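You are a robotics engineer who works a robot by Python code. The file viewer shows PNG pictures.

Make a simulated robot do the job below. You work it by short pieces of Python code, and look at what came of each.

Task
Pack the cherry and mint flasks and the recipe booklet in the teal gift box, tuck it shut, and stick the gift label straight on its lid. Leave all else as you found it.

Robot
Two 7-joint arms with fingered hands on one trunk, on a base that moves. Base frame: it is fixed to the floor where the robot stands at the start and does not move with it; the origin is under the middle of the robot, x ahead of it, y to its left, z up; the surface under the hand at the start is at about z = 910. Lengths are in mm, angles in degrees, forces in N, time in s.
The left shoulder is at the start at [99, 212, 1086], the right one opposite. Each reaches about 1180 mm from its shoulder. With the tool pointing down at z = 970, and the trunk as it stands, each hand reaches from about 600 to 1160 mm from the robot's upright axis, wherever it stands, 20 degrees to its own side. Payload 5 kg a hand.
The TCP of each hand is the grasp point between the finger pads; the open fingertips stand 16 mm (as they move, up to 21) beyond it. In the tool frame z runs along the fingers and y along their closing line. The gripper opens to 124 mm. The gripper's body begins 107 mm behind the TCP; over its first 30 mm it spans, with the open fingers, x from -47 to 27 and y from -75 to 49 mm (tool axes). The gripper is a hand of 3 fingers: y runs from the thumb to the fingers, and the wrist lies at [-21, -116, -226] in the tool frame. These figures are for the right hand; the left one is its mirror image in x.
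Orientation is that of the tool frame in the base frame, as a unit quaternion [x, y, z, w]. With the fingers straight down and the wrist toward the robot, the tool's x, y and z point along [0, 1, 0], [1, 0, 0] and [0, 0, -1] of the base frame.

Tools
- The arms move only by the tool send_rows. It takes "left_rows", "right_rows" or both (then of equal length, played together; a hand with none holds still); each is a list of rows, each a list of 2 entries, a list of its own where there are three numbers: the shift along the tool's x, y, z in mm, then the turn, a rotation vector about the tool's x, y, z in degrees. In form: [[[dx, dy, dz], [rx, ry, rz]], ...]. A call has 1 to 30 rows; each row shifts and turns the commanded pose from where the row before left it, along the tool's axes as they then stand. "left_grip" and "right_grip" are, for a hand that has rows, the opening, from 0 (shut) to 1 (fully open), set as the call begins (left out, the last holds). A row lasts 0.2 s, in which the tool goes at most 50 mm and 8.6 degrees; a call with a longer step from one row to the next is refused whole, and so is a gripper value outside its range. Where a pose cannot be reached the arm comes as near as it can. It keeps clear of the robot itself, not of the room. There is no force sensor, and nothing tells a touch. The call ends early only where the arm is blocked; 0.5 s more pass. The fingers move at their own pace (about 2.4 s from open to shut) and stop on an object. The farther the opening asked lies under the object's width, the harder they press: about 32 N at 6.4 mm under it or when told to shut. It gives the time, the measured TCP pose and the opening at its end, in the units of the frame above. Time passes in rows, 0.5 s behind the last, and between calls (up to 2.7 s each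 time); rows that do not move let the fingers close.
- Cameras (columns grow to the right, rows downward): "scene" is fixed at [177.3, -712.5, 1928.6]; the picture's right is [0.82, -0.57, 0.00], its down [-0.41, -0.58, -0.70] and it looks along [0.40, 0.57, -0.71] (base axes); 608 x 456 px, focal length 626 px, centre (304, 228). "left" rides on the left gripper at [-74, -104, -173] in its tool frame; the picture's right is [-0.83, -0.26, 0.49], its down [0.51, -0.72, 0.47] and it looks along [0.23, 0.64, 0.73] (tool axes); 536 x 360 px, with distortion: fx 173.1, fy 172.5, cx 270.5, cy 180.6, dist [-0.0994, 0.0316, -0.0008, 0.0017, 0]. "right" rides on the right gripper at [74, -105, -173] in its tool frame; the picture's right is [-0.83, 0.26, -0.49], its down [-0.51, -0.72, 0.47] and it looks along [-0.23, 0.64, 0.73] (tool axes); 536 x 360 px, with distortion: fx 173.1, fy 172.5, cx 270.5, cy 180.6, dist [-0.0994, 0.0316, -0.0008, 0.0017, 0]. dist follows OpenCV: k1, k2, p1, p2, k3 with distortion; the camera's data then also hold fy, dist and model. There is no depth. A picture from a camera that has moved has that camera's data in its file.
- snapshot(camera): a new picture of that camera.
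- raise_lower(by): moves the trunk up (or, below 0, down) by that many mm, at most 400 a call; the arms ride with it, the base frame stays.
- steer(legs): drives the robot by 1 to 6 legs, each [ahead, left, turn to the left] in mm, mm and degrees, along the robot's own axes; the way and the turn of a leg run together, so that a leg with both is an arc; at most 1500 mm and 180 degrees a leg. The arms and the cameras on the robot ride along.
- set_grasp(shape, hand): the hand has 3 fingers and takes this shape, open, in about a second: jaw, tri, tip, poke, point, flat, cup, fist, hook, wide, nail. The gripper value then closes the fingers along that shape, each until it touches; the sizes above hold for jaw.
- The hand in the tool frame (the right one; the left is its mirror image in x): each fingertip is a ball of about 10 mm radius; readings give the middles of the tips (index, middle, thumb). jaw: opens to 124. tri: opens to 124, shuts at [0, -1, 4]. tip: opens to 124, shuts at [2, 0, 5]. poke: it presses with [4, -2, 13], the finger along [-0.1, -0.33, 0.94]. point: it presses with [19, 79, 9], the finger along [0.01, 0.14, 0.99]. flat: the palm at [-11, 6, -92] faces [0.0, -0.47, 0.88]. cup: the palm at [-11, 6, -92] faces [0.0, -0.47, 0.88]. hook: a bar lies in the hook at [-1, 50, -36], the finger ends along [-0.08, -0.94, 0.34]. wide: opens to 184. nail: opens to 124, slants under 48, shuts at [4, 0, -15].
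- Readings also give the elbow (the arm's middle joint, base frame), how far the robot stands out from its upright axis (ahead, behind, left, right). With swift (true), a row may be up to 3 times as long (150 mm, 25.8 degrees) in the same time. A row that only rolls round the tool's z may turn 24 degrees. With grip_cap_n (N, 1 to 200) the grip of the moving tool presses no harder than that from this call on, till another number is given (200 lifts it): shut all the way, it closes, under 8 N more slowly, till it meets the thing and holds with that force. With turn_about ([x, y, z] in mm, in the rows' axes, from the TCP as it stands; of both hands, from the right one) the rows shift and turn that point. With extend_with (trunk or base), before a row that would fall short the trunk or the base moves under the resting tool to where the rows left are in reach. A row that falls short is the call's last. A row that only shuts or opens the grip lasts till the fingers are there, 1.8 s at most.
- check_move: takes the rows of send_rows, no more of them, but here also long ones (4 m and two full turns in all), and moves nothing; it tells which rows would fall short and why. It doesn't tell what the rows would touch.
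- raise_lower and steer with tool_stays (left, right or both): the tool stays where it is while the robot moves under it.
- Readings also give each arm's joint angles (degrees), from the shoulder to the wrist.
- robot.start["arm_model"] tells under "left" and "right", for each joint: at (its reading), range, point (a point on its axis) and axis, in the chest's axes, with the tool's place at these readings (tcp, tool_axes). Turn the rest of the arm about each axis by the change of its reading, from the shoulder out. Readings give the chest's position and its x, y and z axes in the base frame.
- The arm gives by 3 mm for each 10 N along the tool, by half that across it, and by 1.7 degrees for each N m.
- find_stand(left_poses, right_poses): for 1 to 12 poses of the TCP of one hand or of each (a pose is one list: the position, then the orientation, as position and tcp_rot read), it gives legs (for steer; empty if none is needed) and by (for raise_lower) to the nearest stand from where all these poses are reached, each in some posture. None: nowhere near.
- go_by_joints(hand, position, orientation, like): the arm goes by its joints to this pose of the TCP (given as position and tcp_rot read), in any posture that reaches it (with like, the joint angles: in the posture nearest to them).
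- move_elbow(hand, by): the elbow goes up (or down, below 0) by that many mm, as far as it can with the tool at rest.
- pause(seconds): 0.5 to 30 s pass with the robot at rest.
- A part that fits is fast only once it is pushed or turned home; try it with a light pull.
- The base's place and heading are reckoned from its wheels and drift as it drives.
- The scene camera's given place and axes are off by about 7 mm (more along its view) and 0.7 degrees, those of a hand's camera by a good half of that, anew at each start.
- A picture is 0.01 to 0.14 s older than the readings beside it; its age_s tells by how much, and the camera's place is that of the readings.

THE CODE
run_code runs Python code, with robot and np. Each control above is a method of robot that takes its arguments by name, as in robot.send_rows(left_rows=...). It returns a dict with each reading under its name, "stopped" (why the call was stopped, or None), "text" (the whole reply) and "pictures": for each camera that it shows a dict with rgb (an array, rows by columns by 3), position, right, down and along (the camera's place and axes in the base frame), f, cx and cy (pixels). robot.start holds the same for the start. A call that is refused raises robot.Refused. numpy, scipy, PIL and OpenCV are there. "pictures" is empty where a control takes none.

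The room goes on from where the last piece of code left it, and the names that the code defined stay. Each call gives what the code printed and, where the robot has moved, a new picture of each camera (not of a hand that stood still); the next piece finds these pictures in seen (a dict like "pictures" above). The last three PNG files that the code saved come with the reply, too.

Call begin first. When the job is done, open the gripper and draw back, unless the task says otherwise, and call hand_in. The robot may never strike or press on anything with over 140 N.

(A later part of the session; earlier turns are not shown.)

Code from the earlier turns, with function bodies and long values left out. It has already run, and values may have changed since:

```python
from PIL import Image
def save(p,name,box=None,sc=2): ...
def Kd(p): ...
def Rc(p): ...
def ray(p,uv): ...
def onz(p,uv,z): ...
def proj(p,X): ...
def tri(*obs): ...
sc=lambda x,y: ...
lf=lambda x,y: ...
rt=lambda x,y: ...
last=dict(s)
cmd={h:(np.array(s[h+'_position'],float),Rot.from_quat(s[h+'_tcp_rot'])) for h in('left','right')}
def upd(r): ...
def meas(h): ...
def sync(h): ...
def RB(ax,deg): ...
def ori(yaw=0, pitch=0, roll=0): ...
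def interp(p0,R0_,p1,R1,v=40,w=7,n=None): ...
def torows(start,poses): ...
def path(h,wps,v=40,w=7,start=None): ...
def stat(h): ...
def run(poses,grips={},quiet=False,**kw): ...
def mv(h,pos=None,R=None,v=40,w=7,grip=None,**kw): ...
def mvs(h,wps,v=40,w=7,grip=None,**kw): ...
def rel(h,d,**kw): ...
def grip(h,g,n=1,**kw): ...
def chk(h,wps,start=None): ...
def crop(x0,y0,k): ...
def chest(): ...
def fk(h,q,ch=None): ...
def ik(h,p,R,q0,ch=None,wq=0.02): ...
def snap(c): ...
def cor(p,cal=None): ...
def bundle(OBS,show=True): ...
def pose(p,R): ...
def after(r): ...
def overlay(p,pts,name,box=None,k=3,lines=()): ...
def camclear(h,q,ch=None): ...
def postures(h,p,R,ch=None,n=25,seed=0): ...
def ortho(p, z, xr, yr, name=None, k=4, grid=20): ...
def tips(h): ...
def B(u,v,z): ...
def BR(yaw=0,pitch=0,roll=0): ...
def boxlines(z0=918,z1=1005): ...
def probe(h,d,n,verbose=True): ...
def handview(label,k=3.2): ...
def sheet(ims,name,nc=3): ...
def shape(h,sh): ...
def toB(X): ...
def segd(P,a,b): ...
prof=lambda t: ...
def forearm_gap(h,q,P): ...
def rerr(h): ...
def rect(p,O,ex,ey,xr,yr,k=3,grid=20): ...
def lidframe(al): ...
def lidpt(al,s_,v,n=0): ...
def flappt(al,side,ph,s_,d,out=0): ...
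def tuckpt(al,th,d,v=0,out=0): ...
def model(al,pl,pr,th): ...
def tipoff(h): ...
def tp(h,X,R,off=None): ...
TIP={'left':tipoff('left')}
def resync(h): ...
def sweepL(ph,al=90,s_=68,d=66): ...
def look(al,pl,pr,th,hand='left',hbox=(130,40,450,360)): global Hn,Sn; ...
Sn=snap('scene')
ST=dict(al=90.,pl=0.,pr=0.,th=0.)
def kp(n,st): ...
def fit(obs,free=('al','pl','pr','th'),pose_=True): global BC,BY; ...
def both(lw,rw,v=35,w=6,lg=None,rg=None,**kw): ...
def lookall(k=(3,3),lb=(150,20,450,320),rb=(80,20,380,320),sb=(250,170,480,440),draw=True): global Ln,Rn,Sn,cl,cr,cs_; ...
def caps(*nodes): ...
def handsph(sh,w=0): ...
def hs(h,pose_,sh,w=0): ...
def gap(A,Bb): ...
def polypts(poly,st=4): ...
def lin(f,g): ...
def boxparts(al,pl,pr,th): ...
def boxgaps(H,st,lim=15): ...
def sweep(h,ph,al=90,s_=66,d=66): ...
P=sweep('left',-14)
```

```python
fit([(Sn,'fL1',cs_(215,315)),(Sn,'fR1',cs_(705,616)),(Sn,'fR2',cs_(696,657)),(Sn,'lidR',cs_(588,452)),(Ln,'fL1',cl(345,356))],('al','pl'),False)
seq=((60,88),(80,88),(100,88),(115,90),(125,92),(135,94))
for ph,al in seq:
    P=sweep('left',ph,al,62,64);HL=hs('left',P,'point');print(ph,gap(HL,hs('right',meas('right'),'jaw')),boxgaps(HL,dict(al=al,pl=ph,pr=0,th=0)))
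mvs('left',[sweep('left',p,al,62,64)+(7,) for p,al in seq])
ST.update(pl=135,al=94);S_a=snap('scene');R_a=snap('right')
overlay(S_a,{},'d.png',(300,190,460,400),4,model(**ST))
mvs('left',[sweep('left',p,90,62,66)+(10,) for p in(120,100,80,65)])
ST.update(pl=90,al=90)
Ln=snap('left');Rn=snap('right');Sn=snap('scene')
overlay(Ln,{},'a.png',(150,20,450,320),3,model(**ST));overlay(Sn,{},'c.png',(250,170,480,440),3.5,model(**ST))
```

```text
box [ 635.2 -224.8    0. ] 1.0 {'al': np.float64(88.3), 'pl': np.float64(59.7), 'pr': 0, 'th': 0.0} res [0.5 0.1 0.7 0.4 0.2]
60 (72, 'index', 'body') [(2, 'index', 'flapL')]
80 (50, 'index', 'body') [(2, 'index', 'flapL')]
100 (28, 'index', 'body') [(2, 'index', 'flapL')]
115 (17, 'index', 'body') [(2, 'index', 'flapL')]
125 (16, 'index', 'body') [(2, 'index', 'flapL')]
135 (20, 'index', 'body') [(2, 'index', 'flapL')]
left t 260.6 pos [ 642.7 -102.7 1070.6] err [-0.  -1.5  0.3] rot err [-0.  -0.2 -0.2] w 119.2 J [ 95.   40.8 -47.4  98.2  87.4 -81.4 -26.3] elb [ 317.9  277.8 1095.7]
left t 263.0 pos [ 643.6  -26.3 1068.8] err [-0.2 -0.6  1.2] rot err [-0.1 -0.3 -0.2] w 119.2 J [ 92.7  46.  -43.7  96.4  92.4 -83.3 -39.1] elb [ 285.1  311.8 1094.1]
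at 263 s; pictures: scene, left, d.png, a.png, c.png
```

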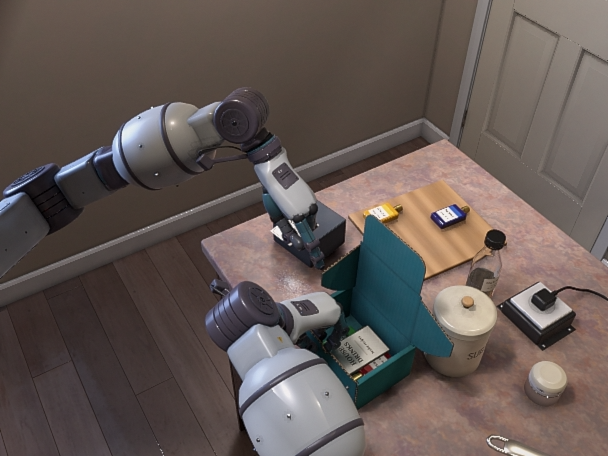

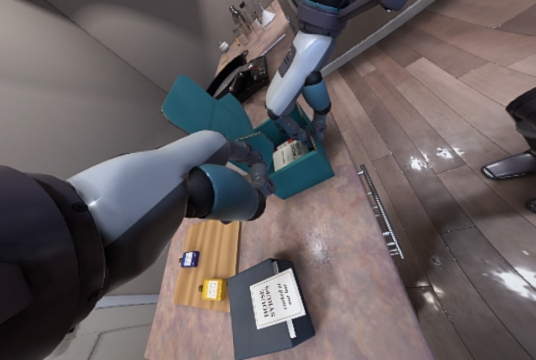

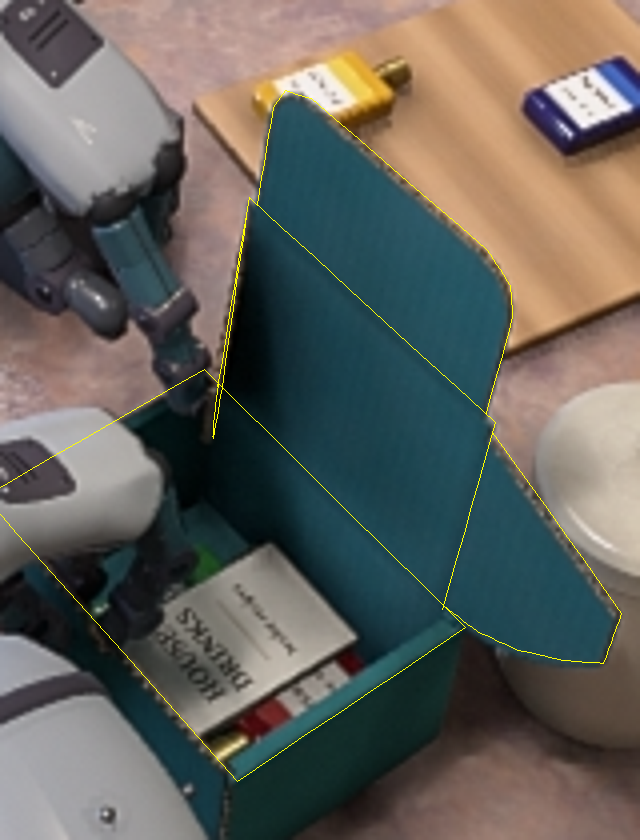

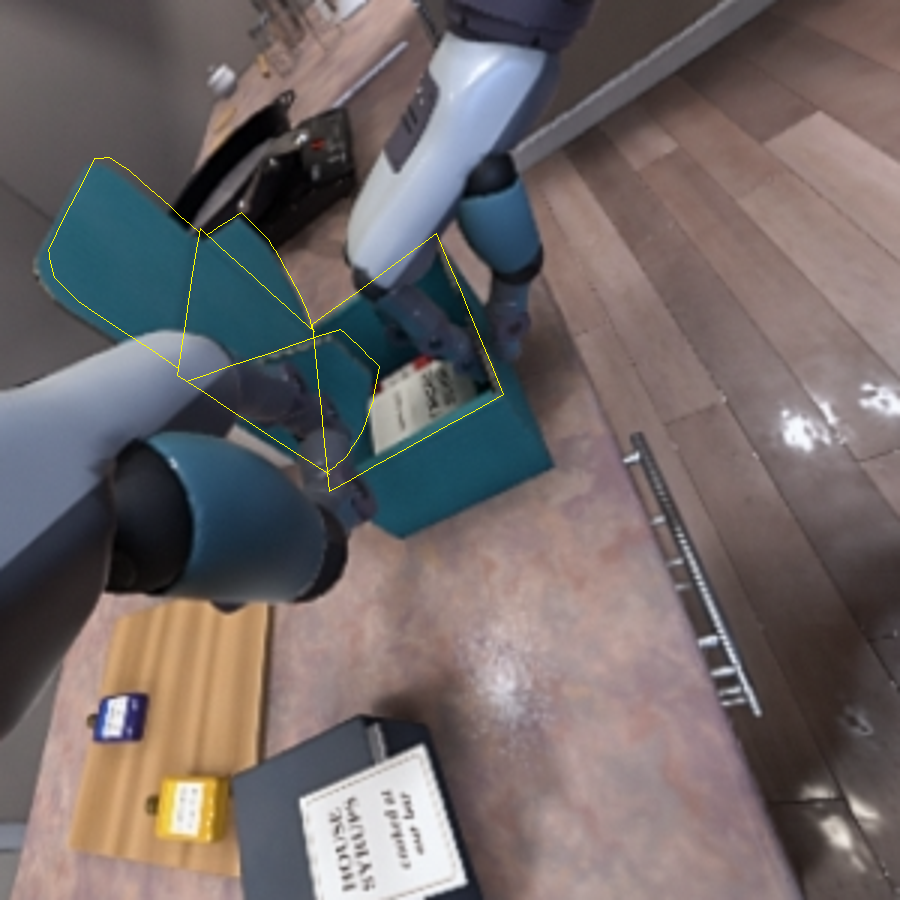

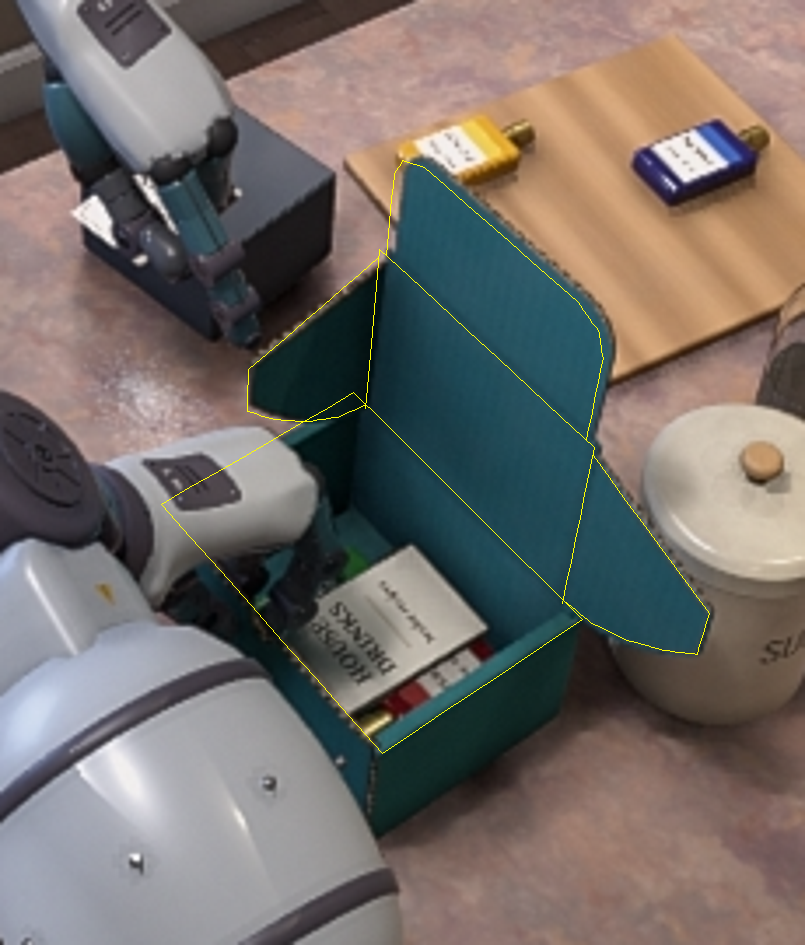

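```python
c=crop(250,170,3.5)
fit([(Sn,'fL1',c(248,366)),(Sn,'fR1',c(712,612)),(Sn,'fR2',c(700,653)),(Sn,'lidR',c(599,445)),(Ln,'fL1',cl(333,338))],('al','pl'),False)
R_b=snap('right')
mvs('left',[tp('left',B(-10,150,1130),BR(-80,5)),tp('left',B(-60,170,1170),BR(-50,5))])
upd(robot.pause(seconds=15))
lookall()
sheet([Image.fromarray(p['rgb'][30:150,230:350].astype(np.uint8)).resize((600,600),Image.BICUBIC) for p in(R_b,Rn)],'b.png',2)
```

```text
box [ 635.2 -224.8    0. ] 1.0 {'al': np.float64(91.3), 'pl': np.float64(87.6), 'pr': 0, 'th': 0.0} res [1.5 0.3 0.4 0.1 1.8]
left t 265.0 pos [ 533.9   15.6 1166. ] err [-0.1 -1.9 -0.3] rot err [-0.1 -0.3 -0.2] w 119.2 J [ 94.9  60.9 -38.8 117.6  88.7 -81.7   0.9] elb [ 200.3  390.1 1147.8]
at 280 s; pictures: scene, left, a.png, c.png, b.png
```

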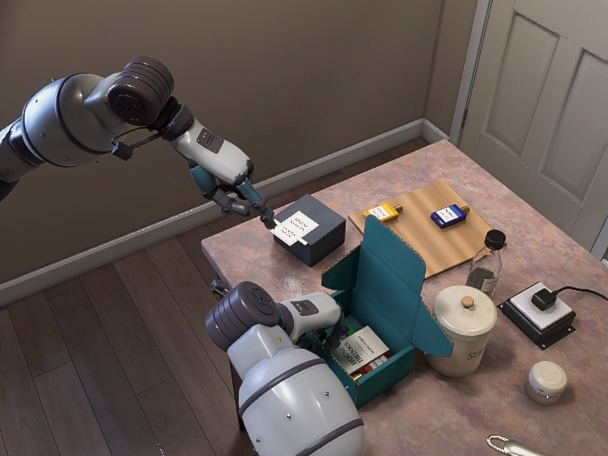

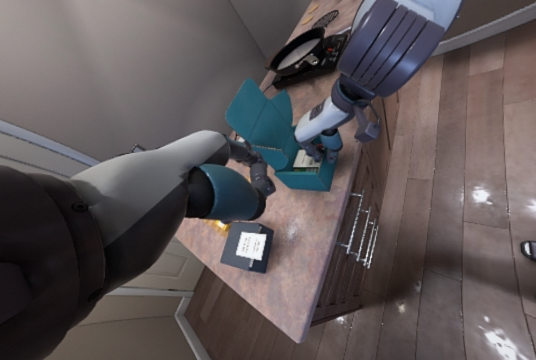

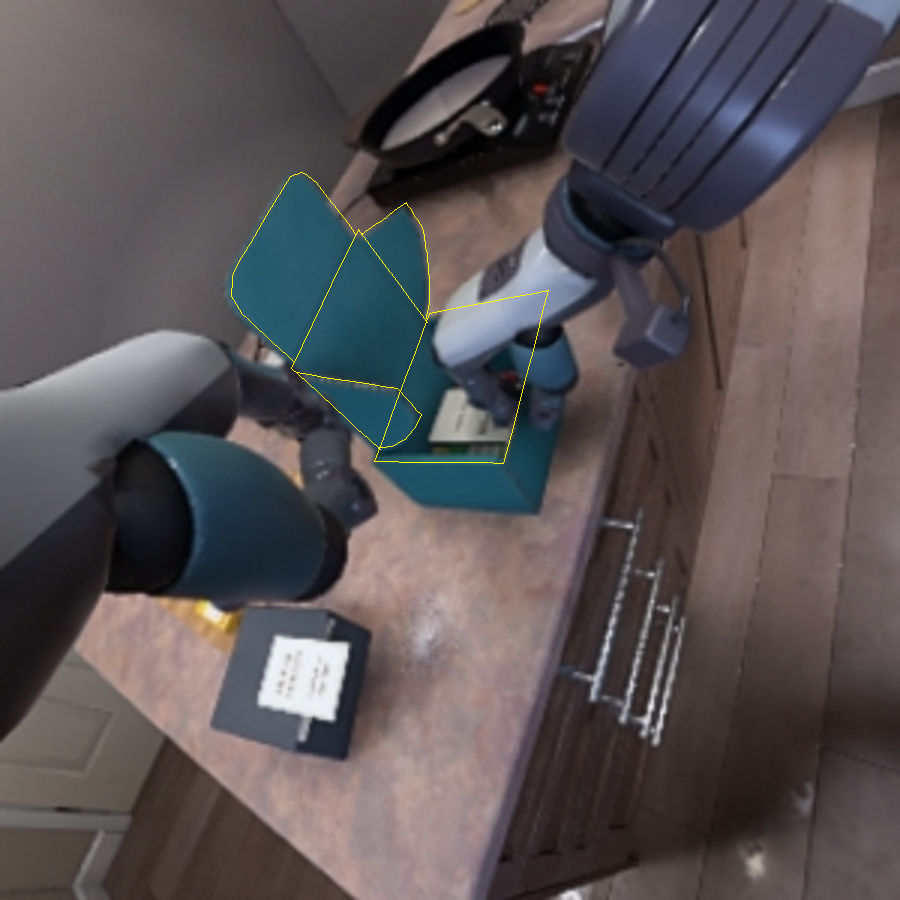

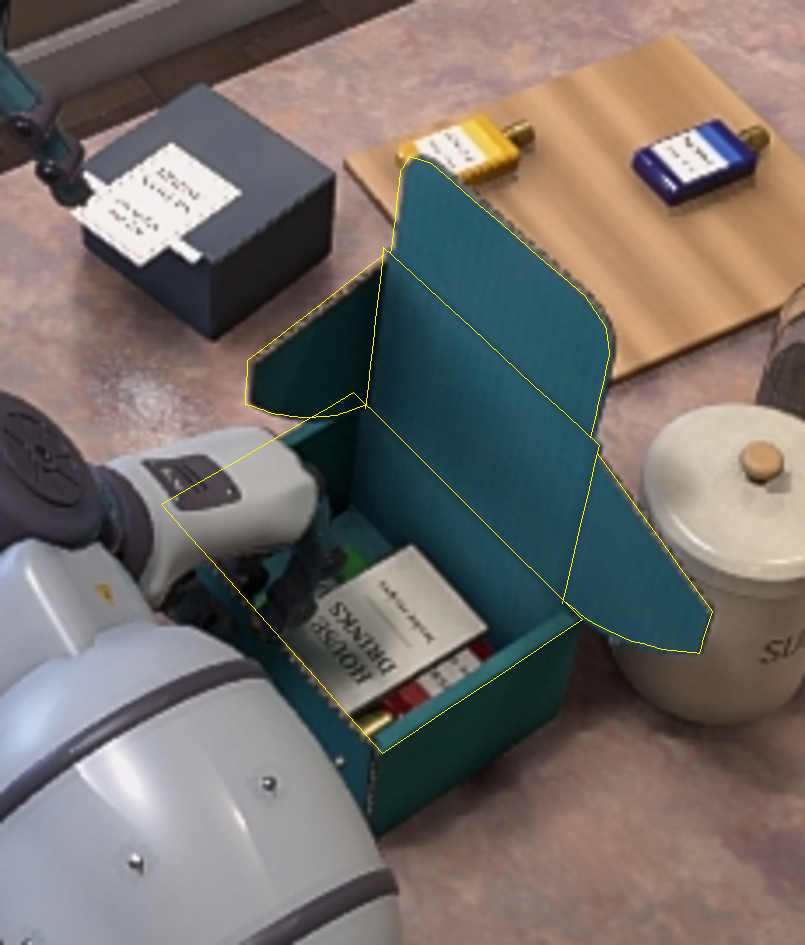

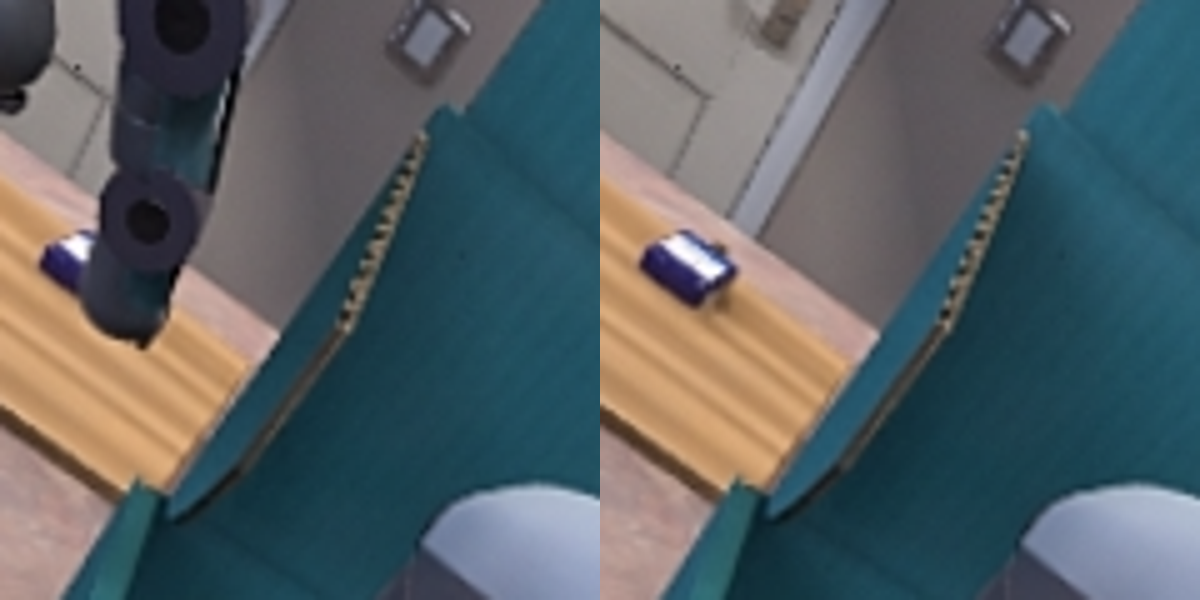

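```python
P=sweep('left',65,90,62,66)
mvs('left',[(P[0]+[0,10,60],P[1],25),P+(15,)]+[sweep('left',p,al,62,64)+(7,) for p,al in((85,91),(105,91),(120,92),(130,94),(139,95))]+[sweep('left',p,91,62,66)+(10,) for p in(120,100,80,65)])
mvs('left',[tp('left',B(-10,150,1130),BR(-80,5)),tp('left',B(-80,200,1170),BR(-50,5))])
R_c=snap('right')
rel('right',[0,0,4],v=2)
grip('right',36/124,n=4)
mv('right',cmd['right'][0]+[0,0,70],v=15)
mvs('right',[(B(-90,-120,1120),BR(30,8)),(B(-40,-280,1160),BR(60,8))])
shape('right','point');shape('left','jaw');grip('left',34/124,n=8)
TIP['right']=tipoff('right');print(TIP)
mvs('left',[(B(-90,60,1120),BR(-10,8)),(B(-63,-28,1050),BR(0,8))])
ST.update(pl=91)
lookall(lb=(130,0,500,330),rb=(80,20,380,320),k=(2.6,3))
```

```text
left t 288.1 pos [ 645.1  -26.4 1068.5] err [ 0.1 -0.7 -0.1] rot err [ 0.  -0.1 -0.2] w 0.0 J [ 92.8  46.  -44.3  96.   92.6 -83.  -39.4] elb [ 285.4  312.5 1098. ]
left t 290.5 pos [ 513.1   46.6 1167.2] err [-0.4 -0.5  0.9] rot err [-0.2 -0.3  0.1] w 0.0 J [ 92.3  65.9 -36.3 119.2  91.8 -80.3  -1.2] elb [ 163.3  414.4 1158.5]
right t 291.1 pos [ 571.2 -198.3  980.6] err [-0.6 -0.9 -0.4] rot err [-0.1  0.1 -0.1] w 0.2 J [  97.9   28.7  -72.6  120.5   31.7 -101.4   80. ] elb [ 369.8 -638.3 1081.9]
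right t 293.3 pos [ 571.6 -197.1  979.9] err [-0.2  0.3 -1.1] rot err [-0.1  0.1 -0.1] w 36.1 J [  97.8   28.6  -72.7  120.4   31.6 -101.3   80. ] elb [ 371.5 -633.8 1083.2]
right t 294.7 pos [ 572.3 -197.5 1049.4] err [ 0.5 -0.1 -1.6] rot err [ 0.2 -0.  -0. ] w 36.1 J [ 102.3   27.5  -68.4  120.4   37.4 -105.4   78.2] elb [ 387.4 -628.8 1116.7]
right t 297.1 pos [ 600.4 -506.3 1159.8] err [ 0.3 -0.9 -0.2] rot err [ 0.1 -0.2 -0. ] w 36.3 J [102.2  61.7 -49.9 104.8  97.4 -76.  -22. ] elb [ 209.1 -848.7 1180.2]
left t 303.7 pos [ 514.5   46.7 1164.9] err [ 1.  -0.4 -1.4] rot err [-0.  -0.1  0.2] w 35.3 J [ 92.6  66.2 -37.1 119.3  91.9 -79.8  -1.1] elb [ 159.3  414.1 1159.6]
{'left': array([-19.2,  80.5,  -0.5]), 'right': array([18.1, 77.6,  0.6])}
left t 306.3 pos [ 572.9 -256.1 1052.4] err [ 0.2 -2.2  2.4] rot err [ 0.  -0.  -0.3] w 35.3 J [  98.4   26.5  -63.6  120.8   35.2 -105.8   72.5] elb [ 377.8  170.7 1086.7]
at 306 s; pictures: scene, right, left, a.png, b.png, c.png
```

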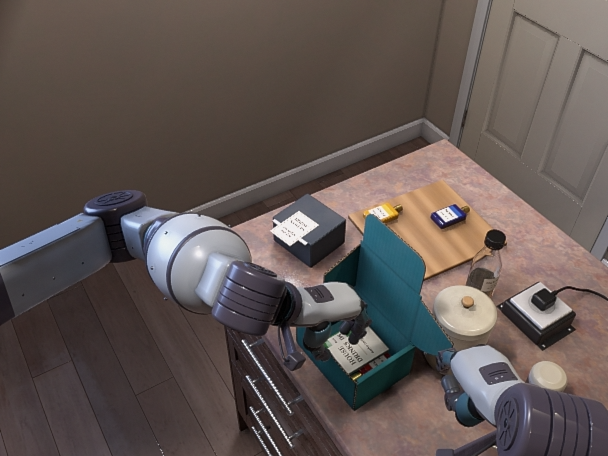

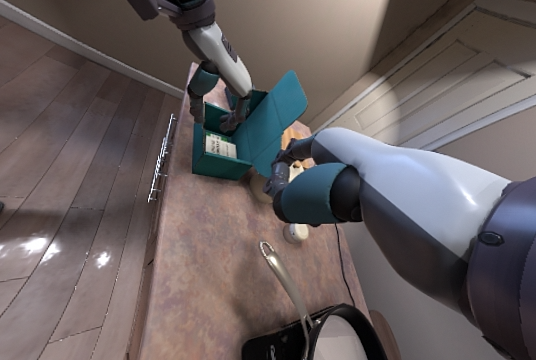

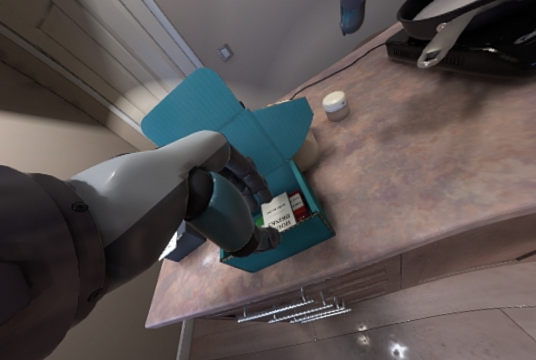

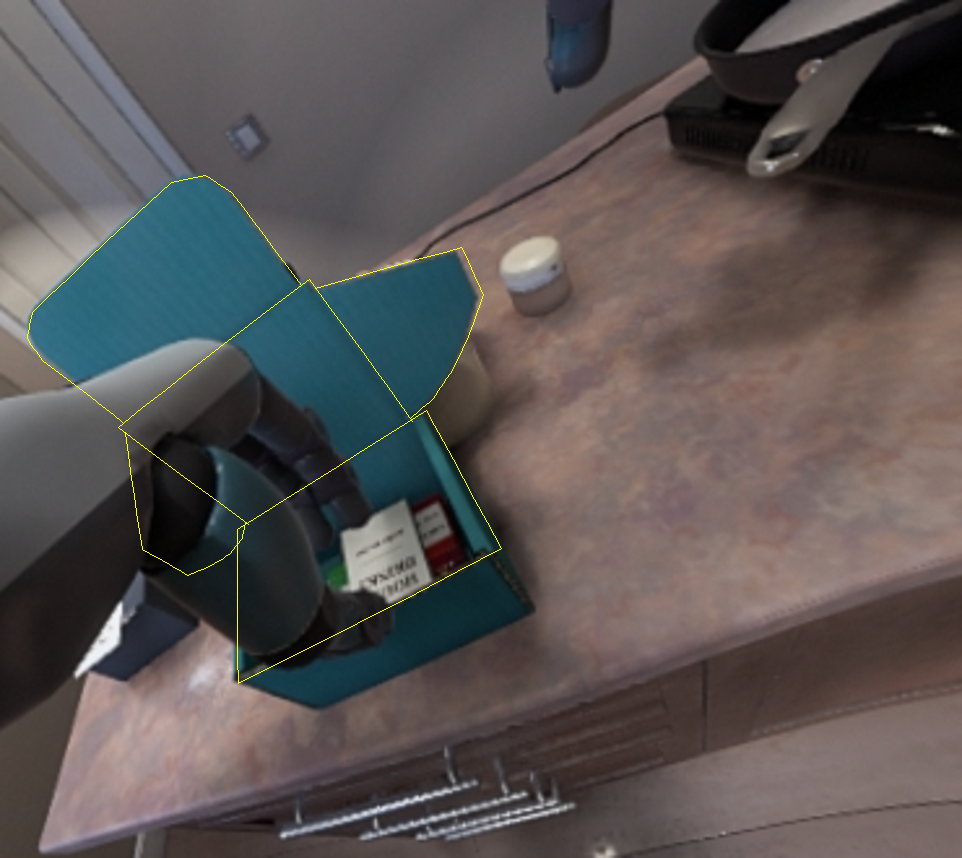

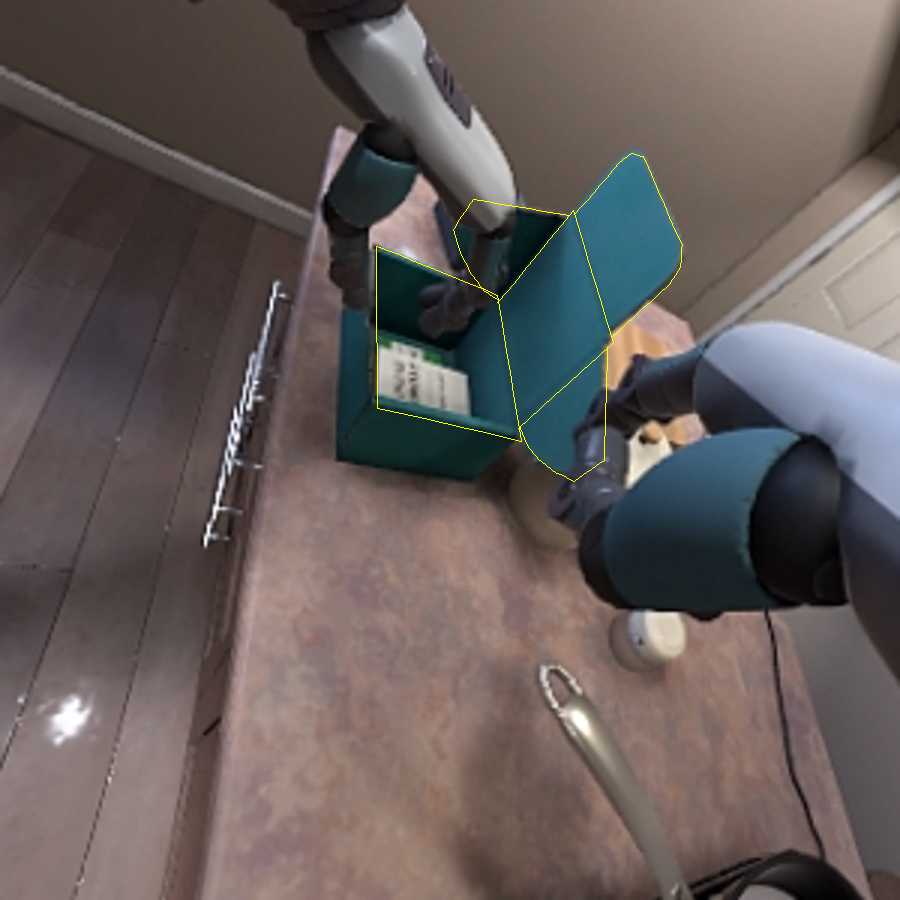

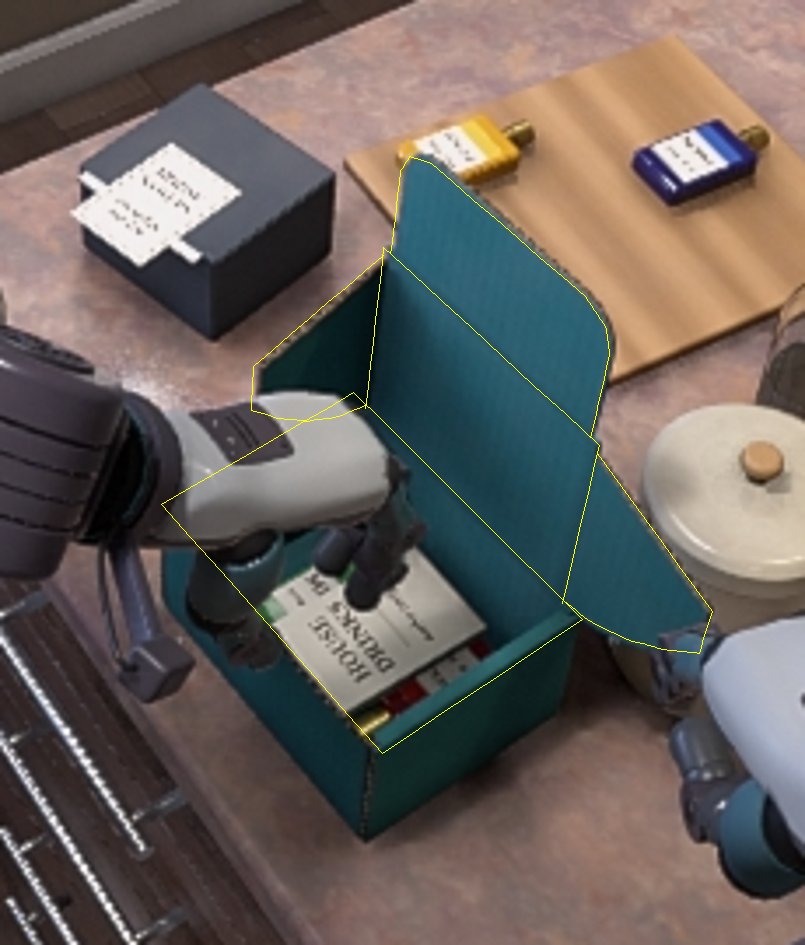

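```python
resync('left');resync('right')
mv('left',B(-61.5,-28,982),BR(0,8),v=12)
grip('left',0,n=1,grip_cap_n=30);grip('left',0,n=3);print(last['left_fingertips'])
rel('left',[0,0,-5],v=2)
HLh=hs('left',meas('left'),'jaw')
for ph,al in((-14,91),(0,91),(40,82),(90,84),(115,90),(139,95)):
    P=sweep('right',ph,al,64,65);q,e,a=ik('right',*P,last['right_joint angles']);H=hs('right',P,'point')
    print(ph,q,camclear('right',q),gap(H,HLh),boxgaps(H,dict(al=al,pl=91,pr=max(ph,0),th=0),40))
P=sweep('right',-14,91)
mvs('right',[(P[0]+[-10,-30,80],P[1],30),(P[0]+[0,0,55],P[1],20)])
lookall(lb=(130,0,500,330),rb=(80,20,380,320),k=(2.6,3))
```

```text
left t 308.0 pos [ 575.  -251.2  982.3] err [0.8 2.7 0.3] rot err [ 0.  -0.  -0.3] w 35.3 J [  93.9   28.3  -67.9  120.6   29.8 -100.7   73.9] elb [ 361.8  185.5 1055.5]
left t 310.1 pos [ 574.9 -251.3  982.3] err [0.7 2.6 0.3] rot err [ 0.  -0.  -0.3] w 0.9 J [  93.8   28.3  -67.9  120.6   29.8 -100.7   73.9] elb [ 361.8  185.5 1055.5]
left t 310.8 pos [ 575.  -251.8  982.5] err [0.8 2.1 0.5] rot err [-0.  -0.1 -0.3] w 0.2 J [  93.8   28.4  -67.9  120.6   29.8 -100.6   73.8] elb [ 361.8  185.5 1055.5]
[[-4.5, 6.0, 3.7], [15.7, 5.7, 5.0], [2.1, -11.5, 3.1]]
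left t 311.6 pos [ 574.9 -251.9  982.1] err [0.7 2.  5.1] rot err [-0.1 -0.2 -0.3] w 0.2 J [  93.6   28.4  -67.9  120.6   29.5 -100.4   73.8] elb [ 360.   183.7 1052.4]
-14 [101.5  44.3 -54.4  83.1  95.7 -75.7 -52.1] (75, 80) (129, 'index', 'body') [(6, 'index', 'flapR'), (20, 'index', 'jar')]
0 [100.7  46.2 -54.   86.   96.1 -75.5 -51. ] (74, 81) (122, 'index', 'body') [(-7, 'index', 'flapR'), (32, 'index', 'jar')]
40 [ 99.   49.7 -53.8  93.6  97.9 -76.7 -45. ] (70, 84) (85, 'index', 'body') [(-1, 'index', 'flapR')]
90 [ 99.6  47.9 -55.4  97.4  97.9 -77.8 -36.3] (63, 89) (32, 'index', 'body') [(-1, 'index', 'flapR')]
115 [100.8  45.8 -56.4  98.1  95.4 -76.6 -31.1] (56, 94) (12, 'index', 'body') [(34, 'middle', 'lid'), (0, 'index', 'flapR'), (34, 'body', 'tuck')]
139 [102.1  43.  -57.4  96.5  93.  -75.7 -27.5] (50, 97) (21, 'index', 'body') [(18, 'middle', 'lid'), (0, 'index', 'flapR'), (21, 'middle', 'tuck')]
right t 314.3 pos [ 733.8 -441.3 1127.5] err [-0.1 -0.  -0.1] rot err [-0.1 -0.2 -0. ] w 119.2 J [105.4  43.3 -53.4  81.7  96.4 -79.5 -50.6] elb [ 322.6 -744.4 1161.6]
at 314 s; pictures: scene, right, left, a.png, b.png, c.png
```

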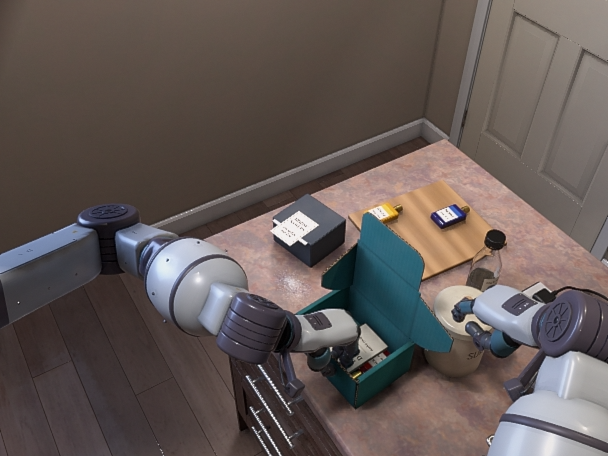

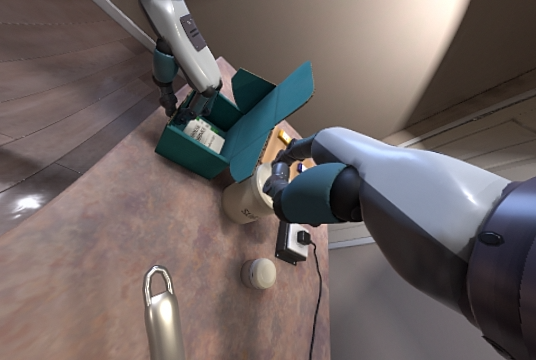

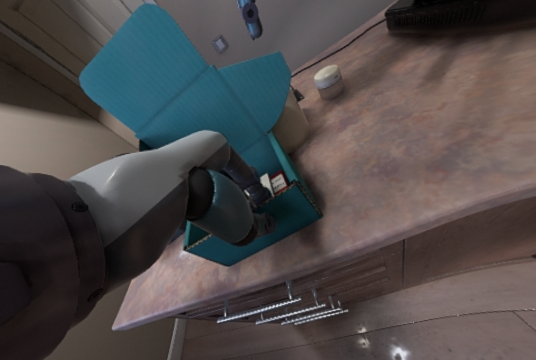

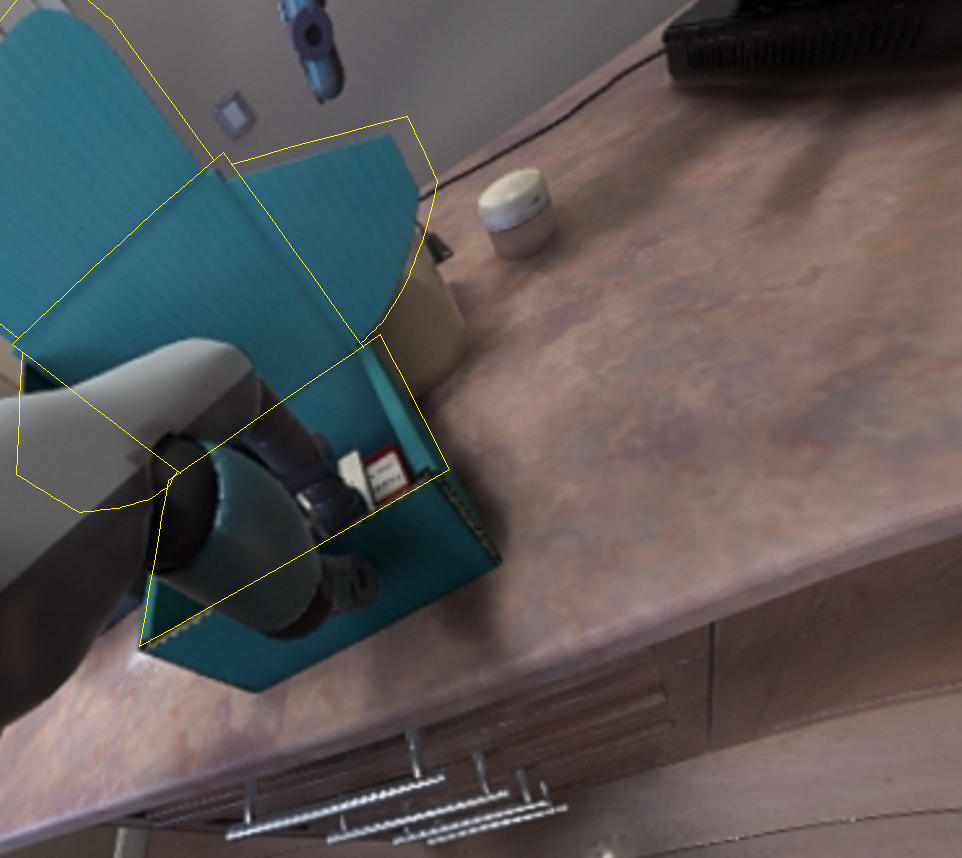

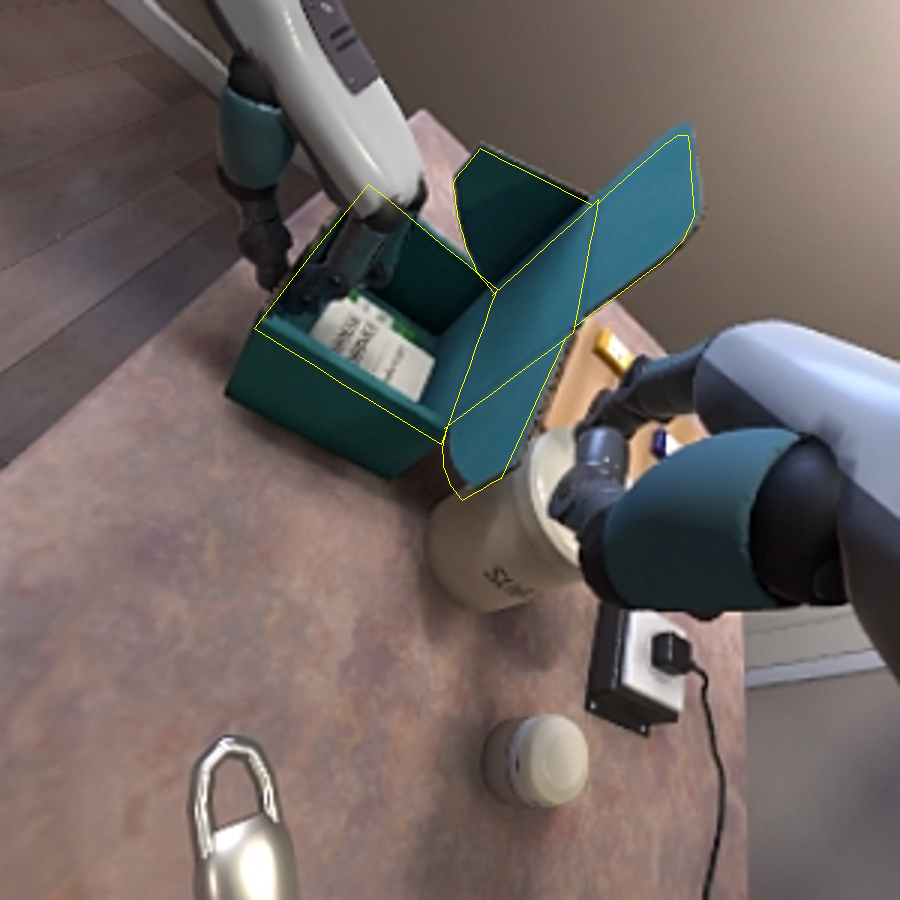

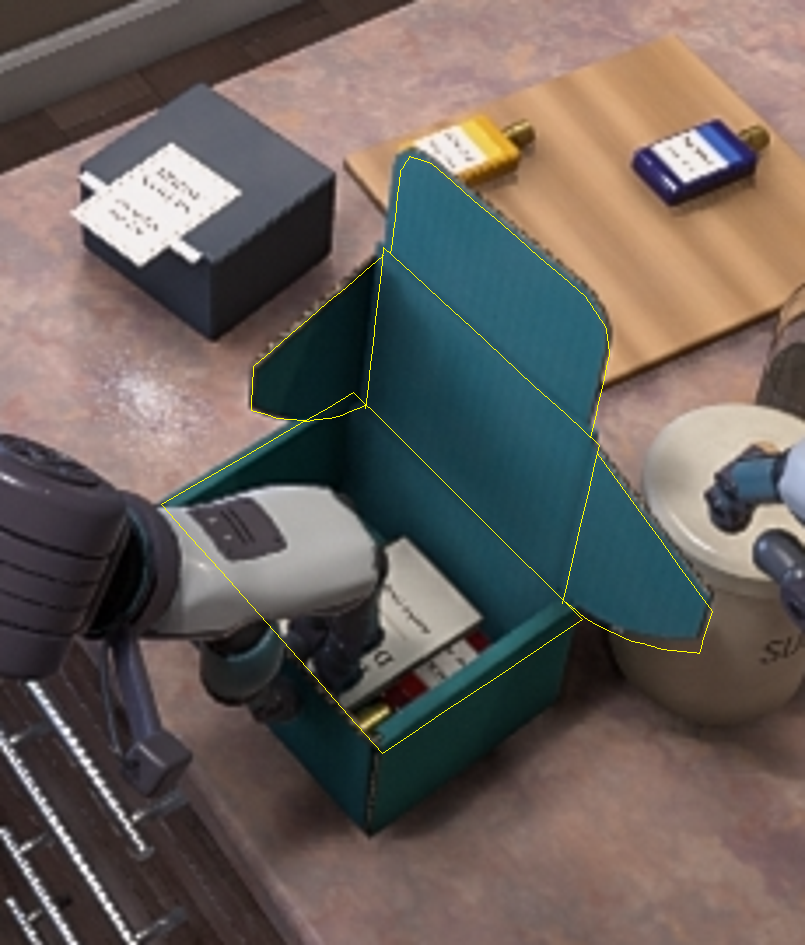

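```python
fit([(Sn,'FRt',cs_(377,748)),(Sn,'FRb',cs_(369,836)),(Sn,'FLt',cs_(157,504)),(Sn,'RRt',cs_(582,610)),(Sn,'fL1',cs_(253,362)),(Sn,'fR1',cs_(710,592)),(Sn,'fR2',cs_(700,636)),(Sn,'lidR',cs_(597,432)),
     (Ln,'FRb',cl(503,563)),(Ln,'FLb',cl(258,693)),(Ln,'fR1',cl(391,134)),(Ln,'fR2',cl(420,197)),(Rn,'FRb',cr(225,392)),(Rn,'RRb',cr(388,480)),(Rn,'fL1',cr(484,143))],('al','pl','pr'))
P=sweep('right',-14,91,66,65);print(boxgaps(hs('right',P,'point'),ST,40))
mvs('right',[(P[0]+[0,0,55],P[1],20),P+(10,)]+[sweep('right',p,al,64,65)+(7,) for p,al in((0,90),(20,86),(40,82),(60,82),(80,83))])
ST.update(pr=80,al=83)
lookall(lb=(130,0,500,330),rb=(80,20,380,320),k=(2.6,3))
```

```text
box [ 635.5 -218.9    0. ] 2.3 {'al': np.float64(92.5), 'pl': np.float64(93.3), 'pr': np.float64(-0.9), 'th': 0.0} res [1.7 0.4 1.3 2.2 0.4 0.4 0.9 0.6 0.9 2.4 3.2 4.1 2.2 1.3 1.3]
[(3, 'index', 'flapR'), (17, 'index', 'jar')]
right t 319.9 pos [ 639.1 -398.7 1061.6] err [-0.5  0.3 -0.9] rot err [ 0.  -0.2 -0.2] w 0.0 J [ 98.6  47.3 -54.4  95.9  97.8 -78.4 -40. ] elb [ 293.6 -768.4 1128.5]
at 320 s; pictures: scene, right, a.png, b.png, c.png
```

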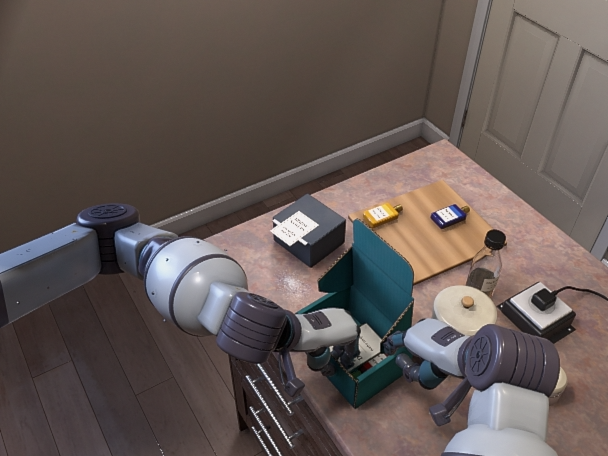

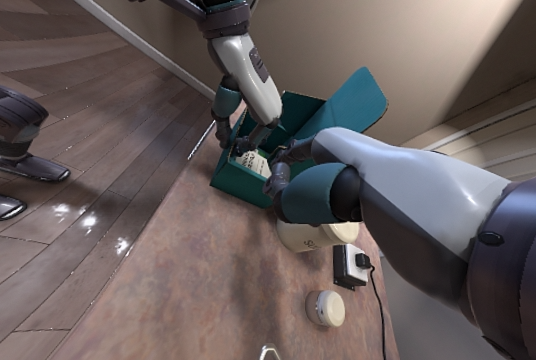

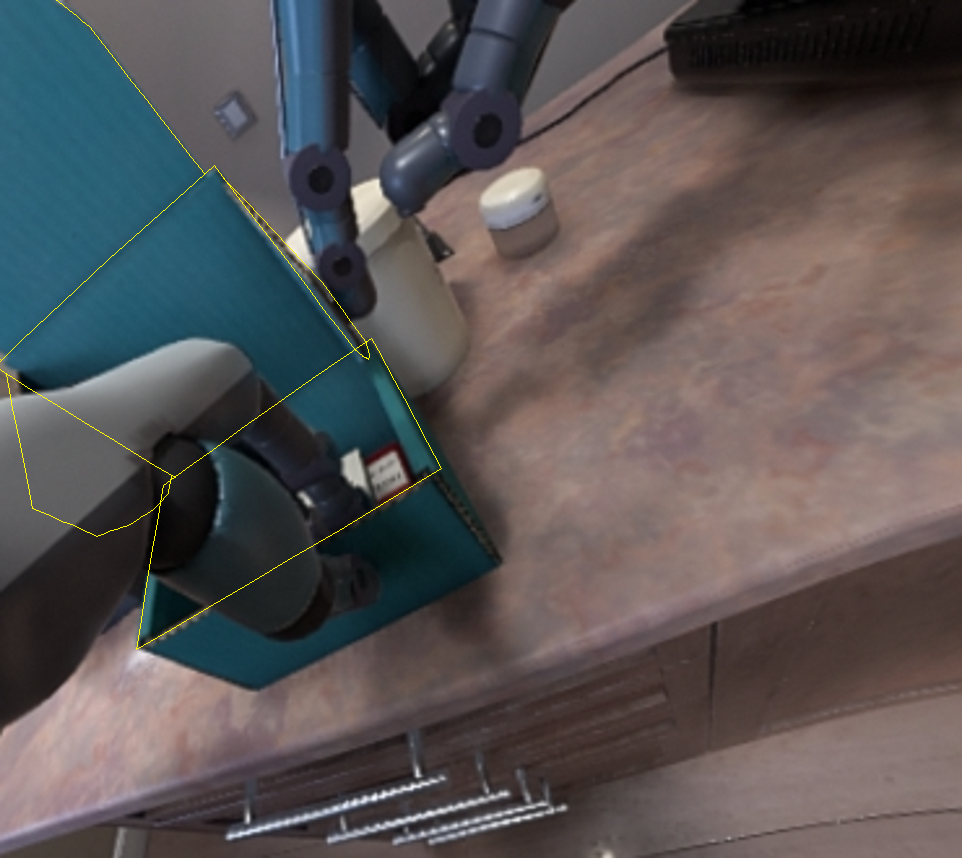

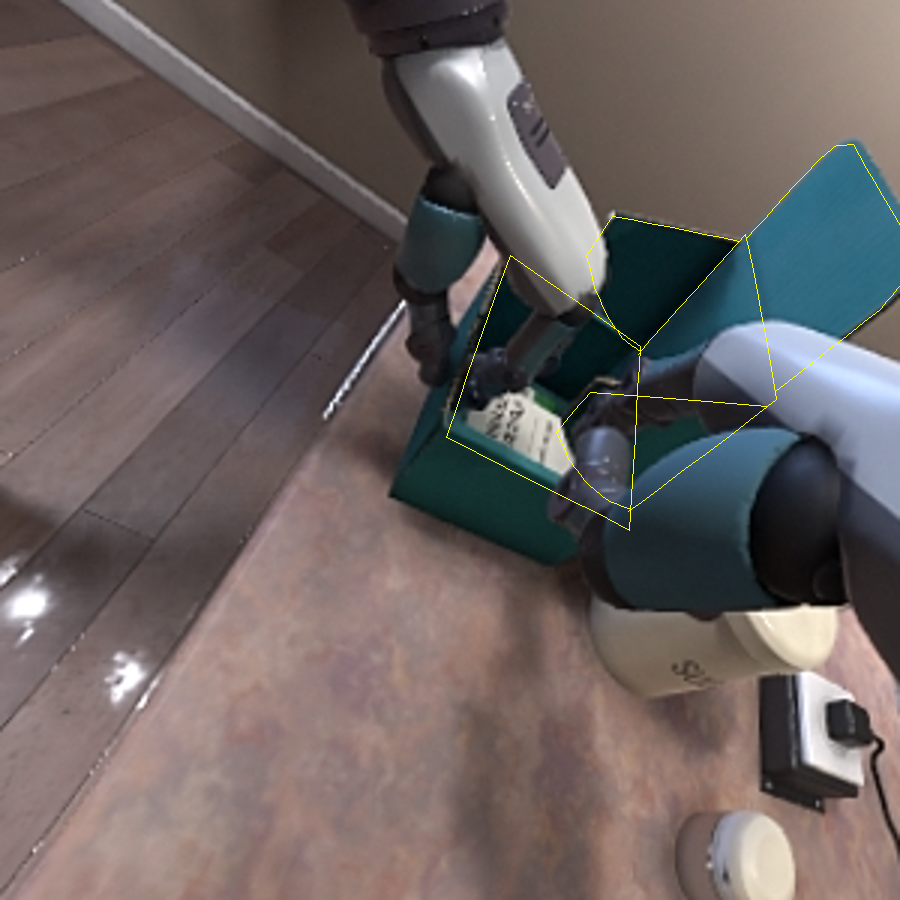

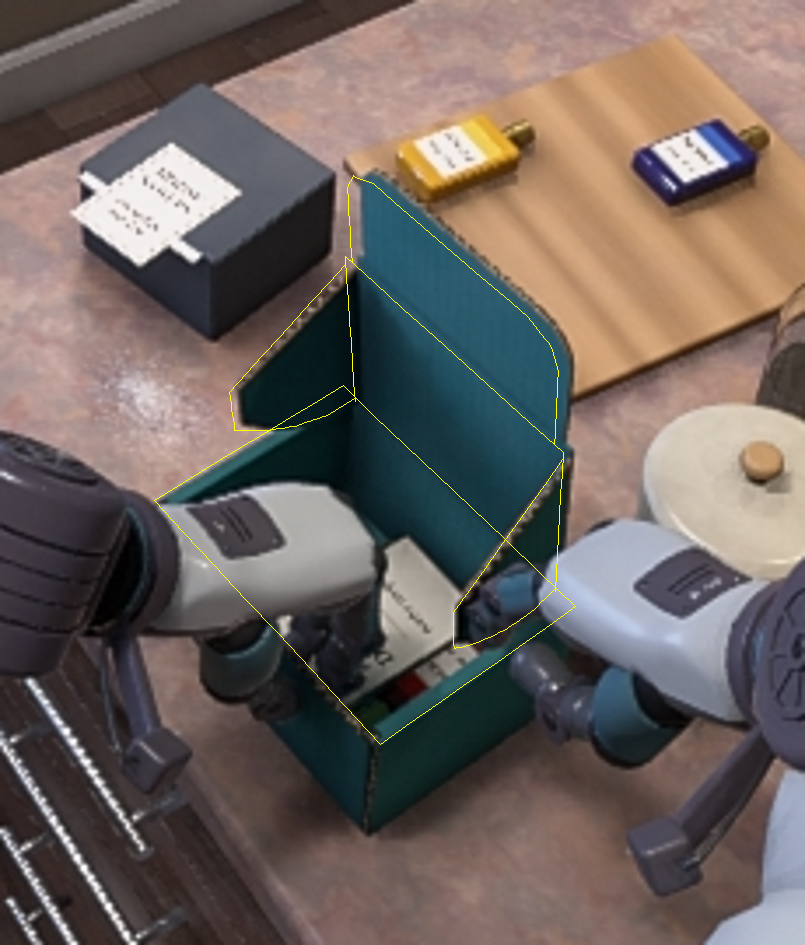

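```python
seq=((95,86),(110,90),(125,93),(138,96))
print([gap(hs('right',sweep('right',p,al,62,64),'point'),hs('left',meas('left'),'jaw')) for p,al in seq])
mvs('right',[sweep('right',p,al,62,64)+(7,) for p,al in seq])
S_a=snap('scene')
mvs('right',[sweep('right',p,92,62,66)+(10,) for p in(120,100,80,65)])
mvs('right',[tp('right',B(-10,-170,1130),BR(80,5)),tp('right',B(-40,-200,1170),BR(60,5))])
ST.update(pr=92,al=92)
lookall(lb=(130,0,500,330),rb=(80,20,380,320),k=(2.6,3))
```

```text
[(25, 'index', 'body'), (14, 'index', 'body'), (13, 'index', 'body'), (23, 'index', 'body')]
right t 322.9 pos [ 652.7 -334.9 1071.7] err [-0.7  0.9 -1.1] rot err [-0.1 -0.1  0.1] w 119.0 J [101.8  41.9 -57.2  95.2  93.2 -76.4 -29.3] elb [ 326.9 -734.5 1134.1]
right t 326.4 pos [ 659.7 -414.5 1070. ] err [ 2.8 -0.5 -0.5] rot err [ 0.  -0.1 -0.2] w 0.1 J [ 99.8  47.3 -54.2  93.2  98.3 -78.7 -42.9] elb [ 294.  -767.7 1133.1]
right t 328.2 pos [ 582.6 -495.7 1168.1] err [-0.8  1.7 -0.5] rot err [-0.1  0.   0.2] w 0.1 J [103.8  60.9 -50.1 105.   99.8 -79.5 -20.6] elb [ 213.8 -841.8 1182.5]
at 328 s; pictures: scene, right, a.png, b.png, c.png
```

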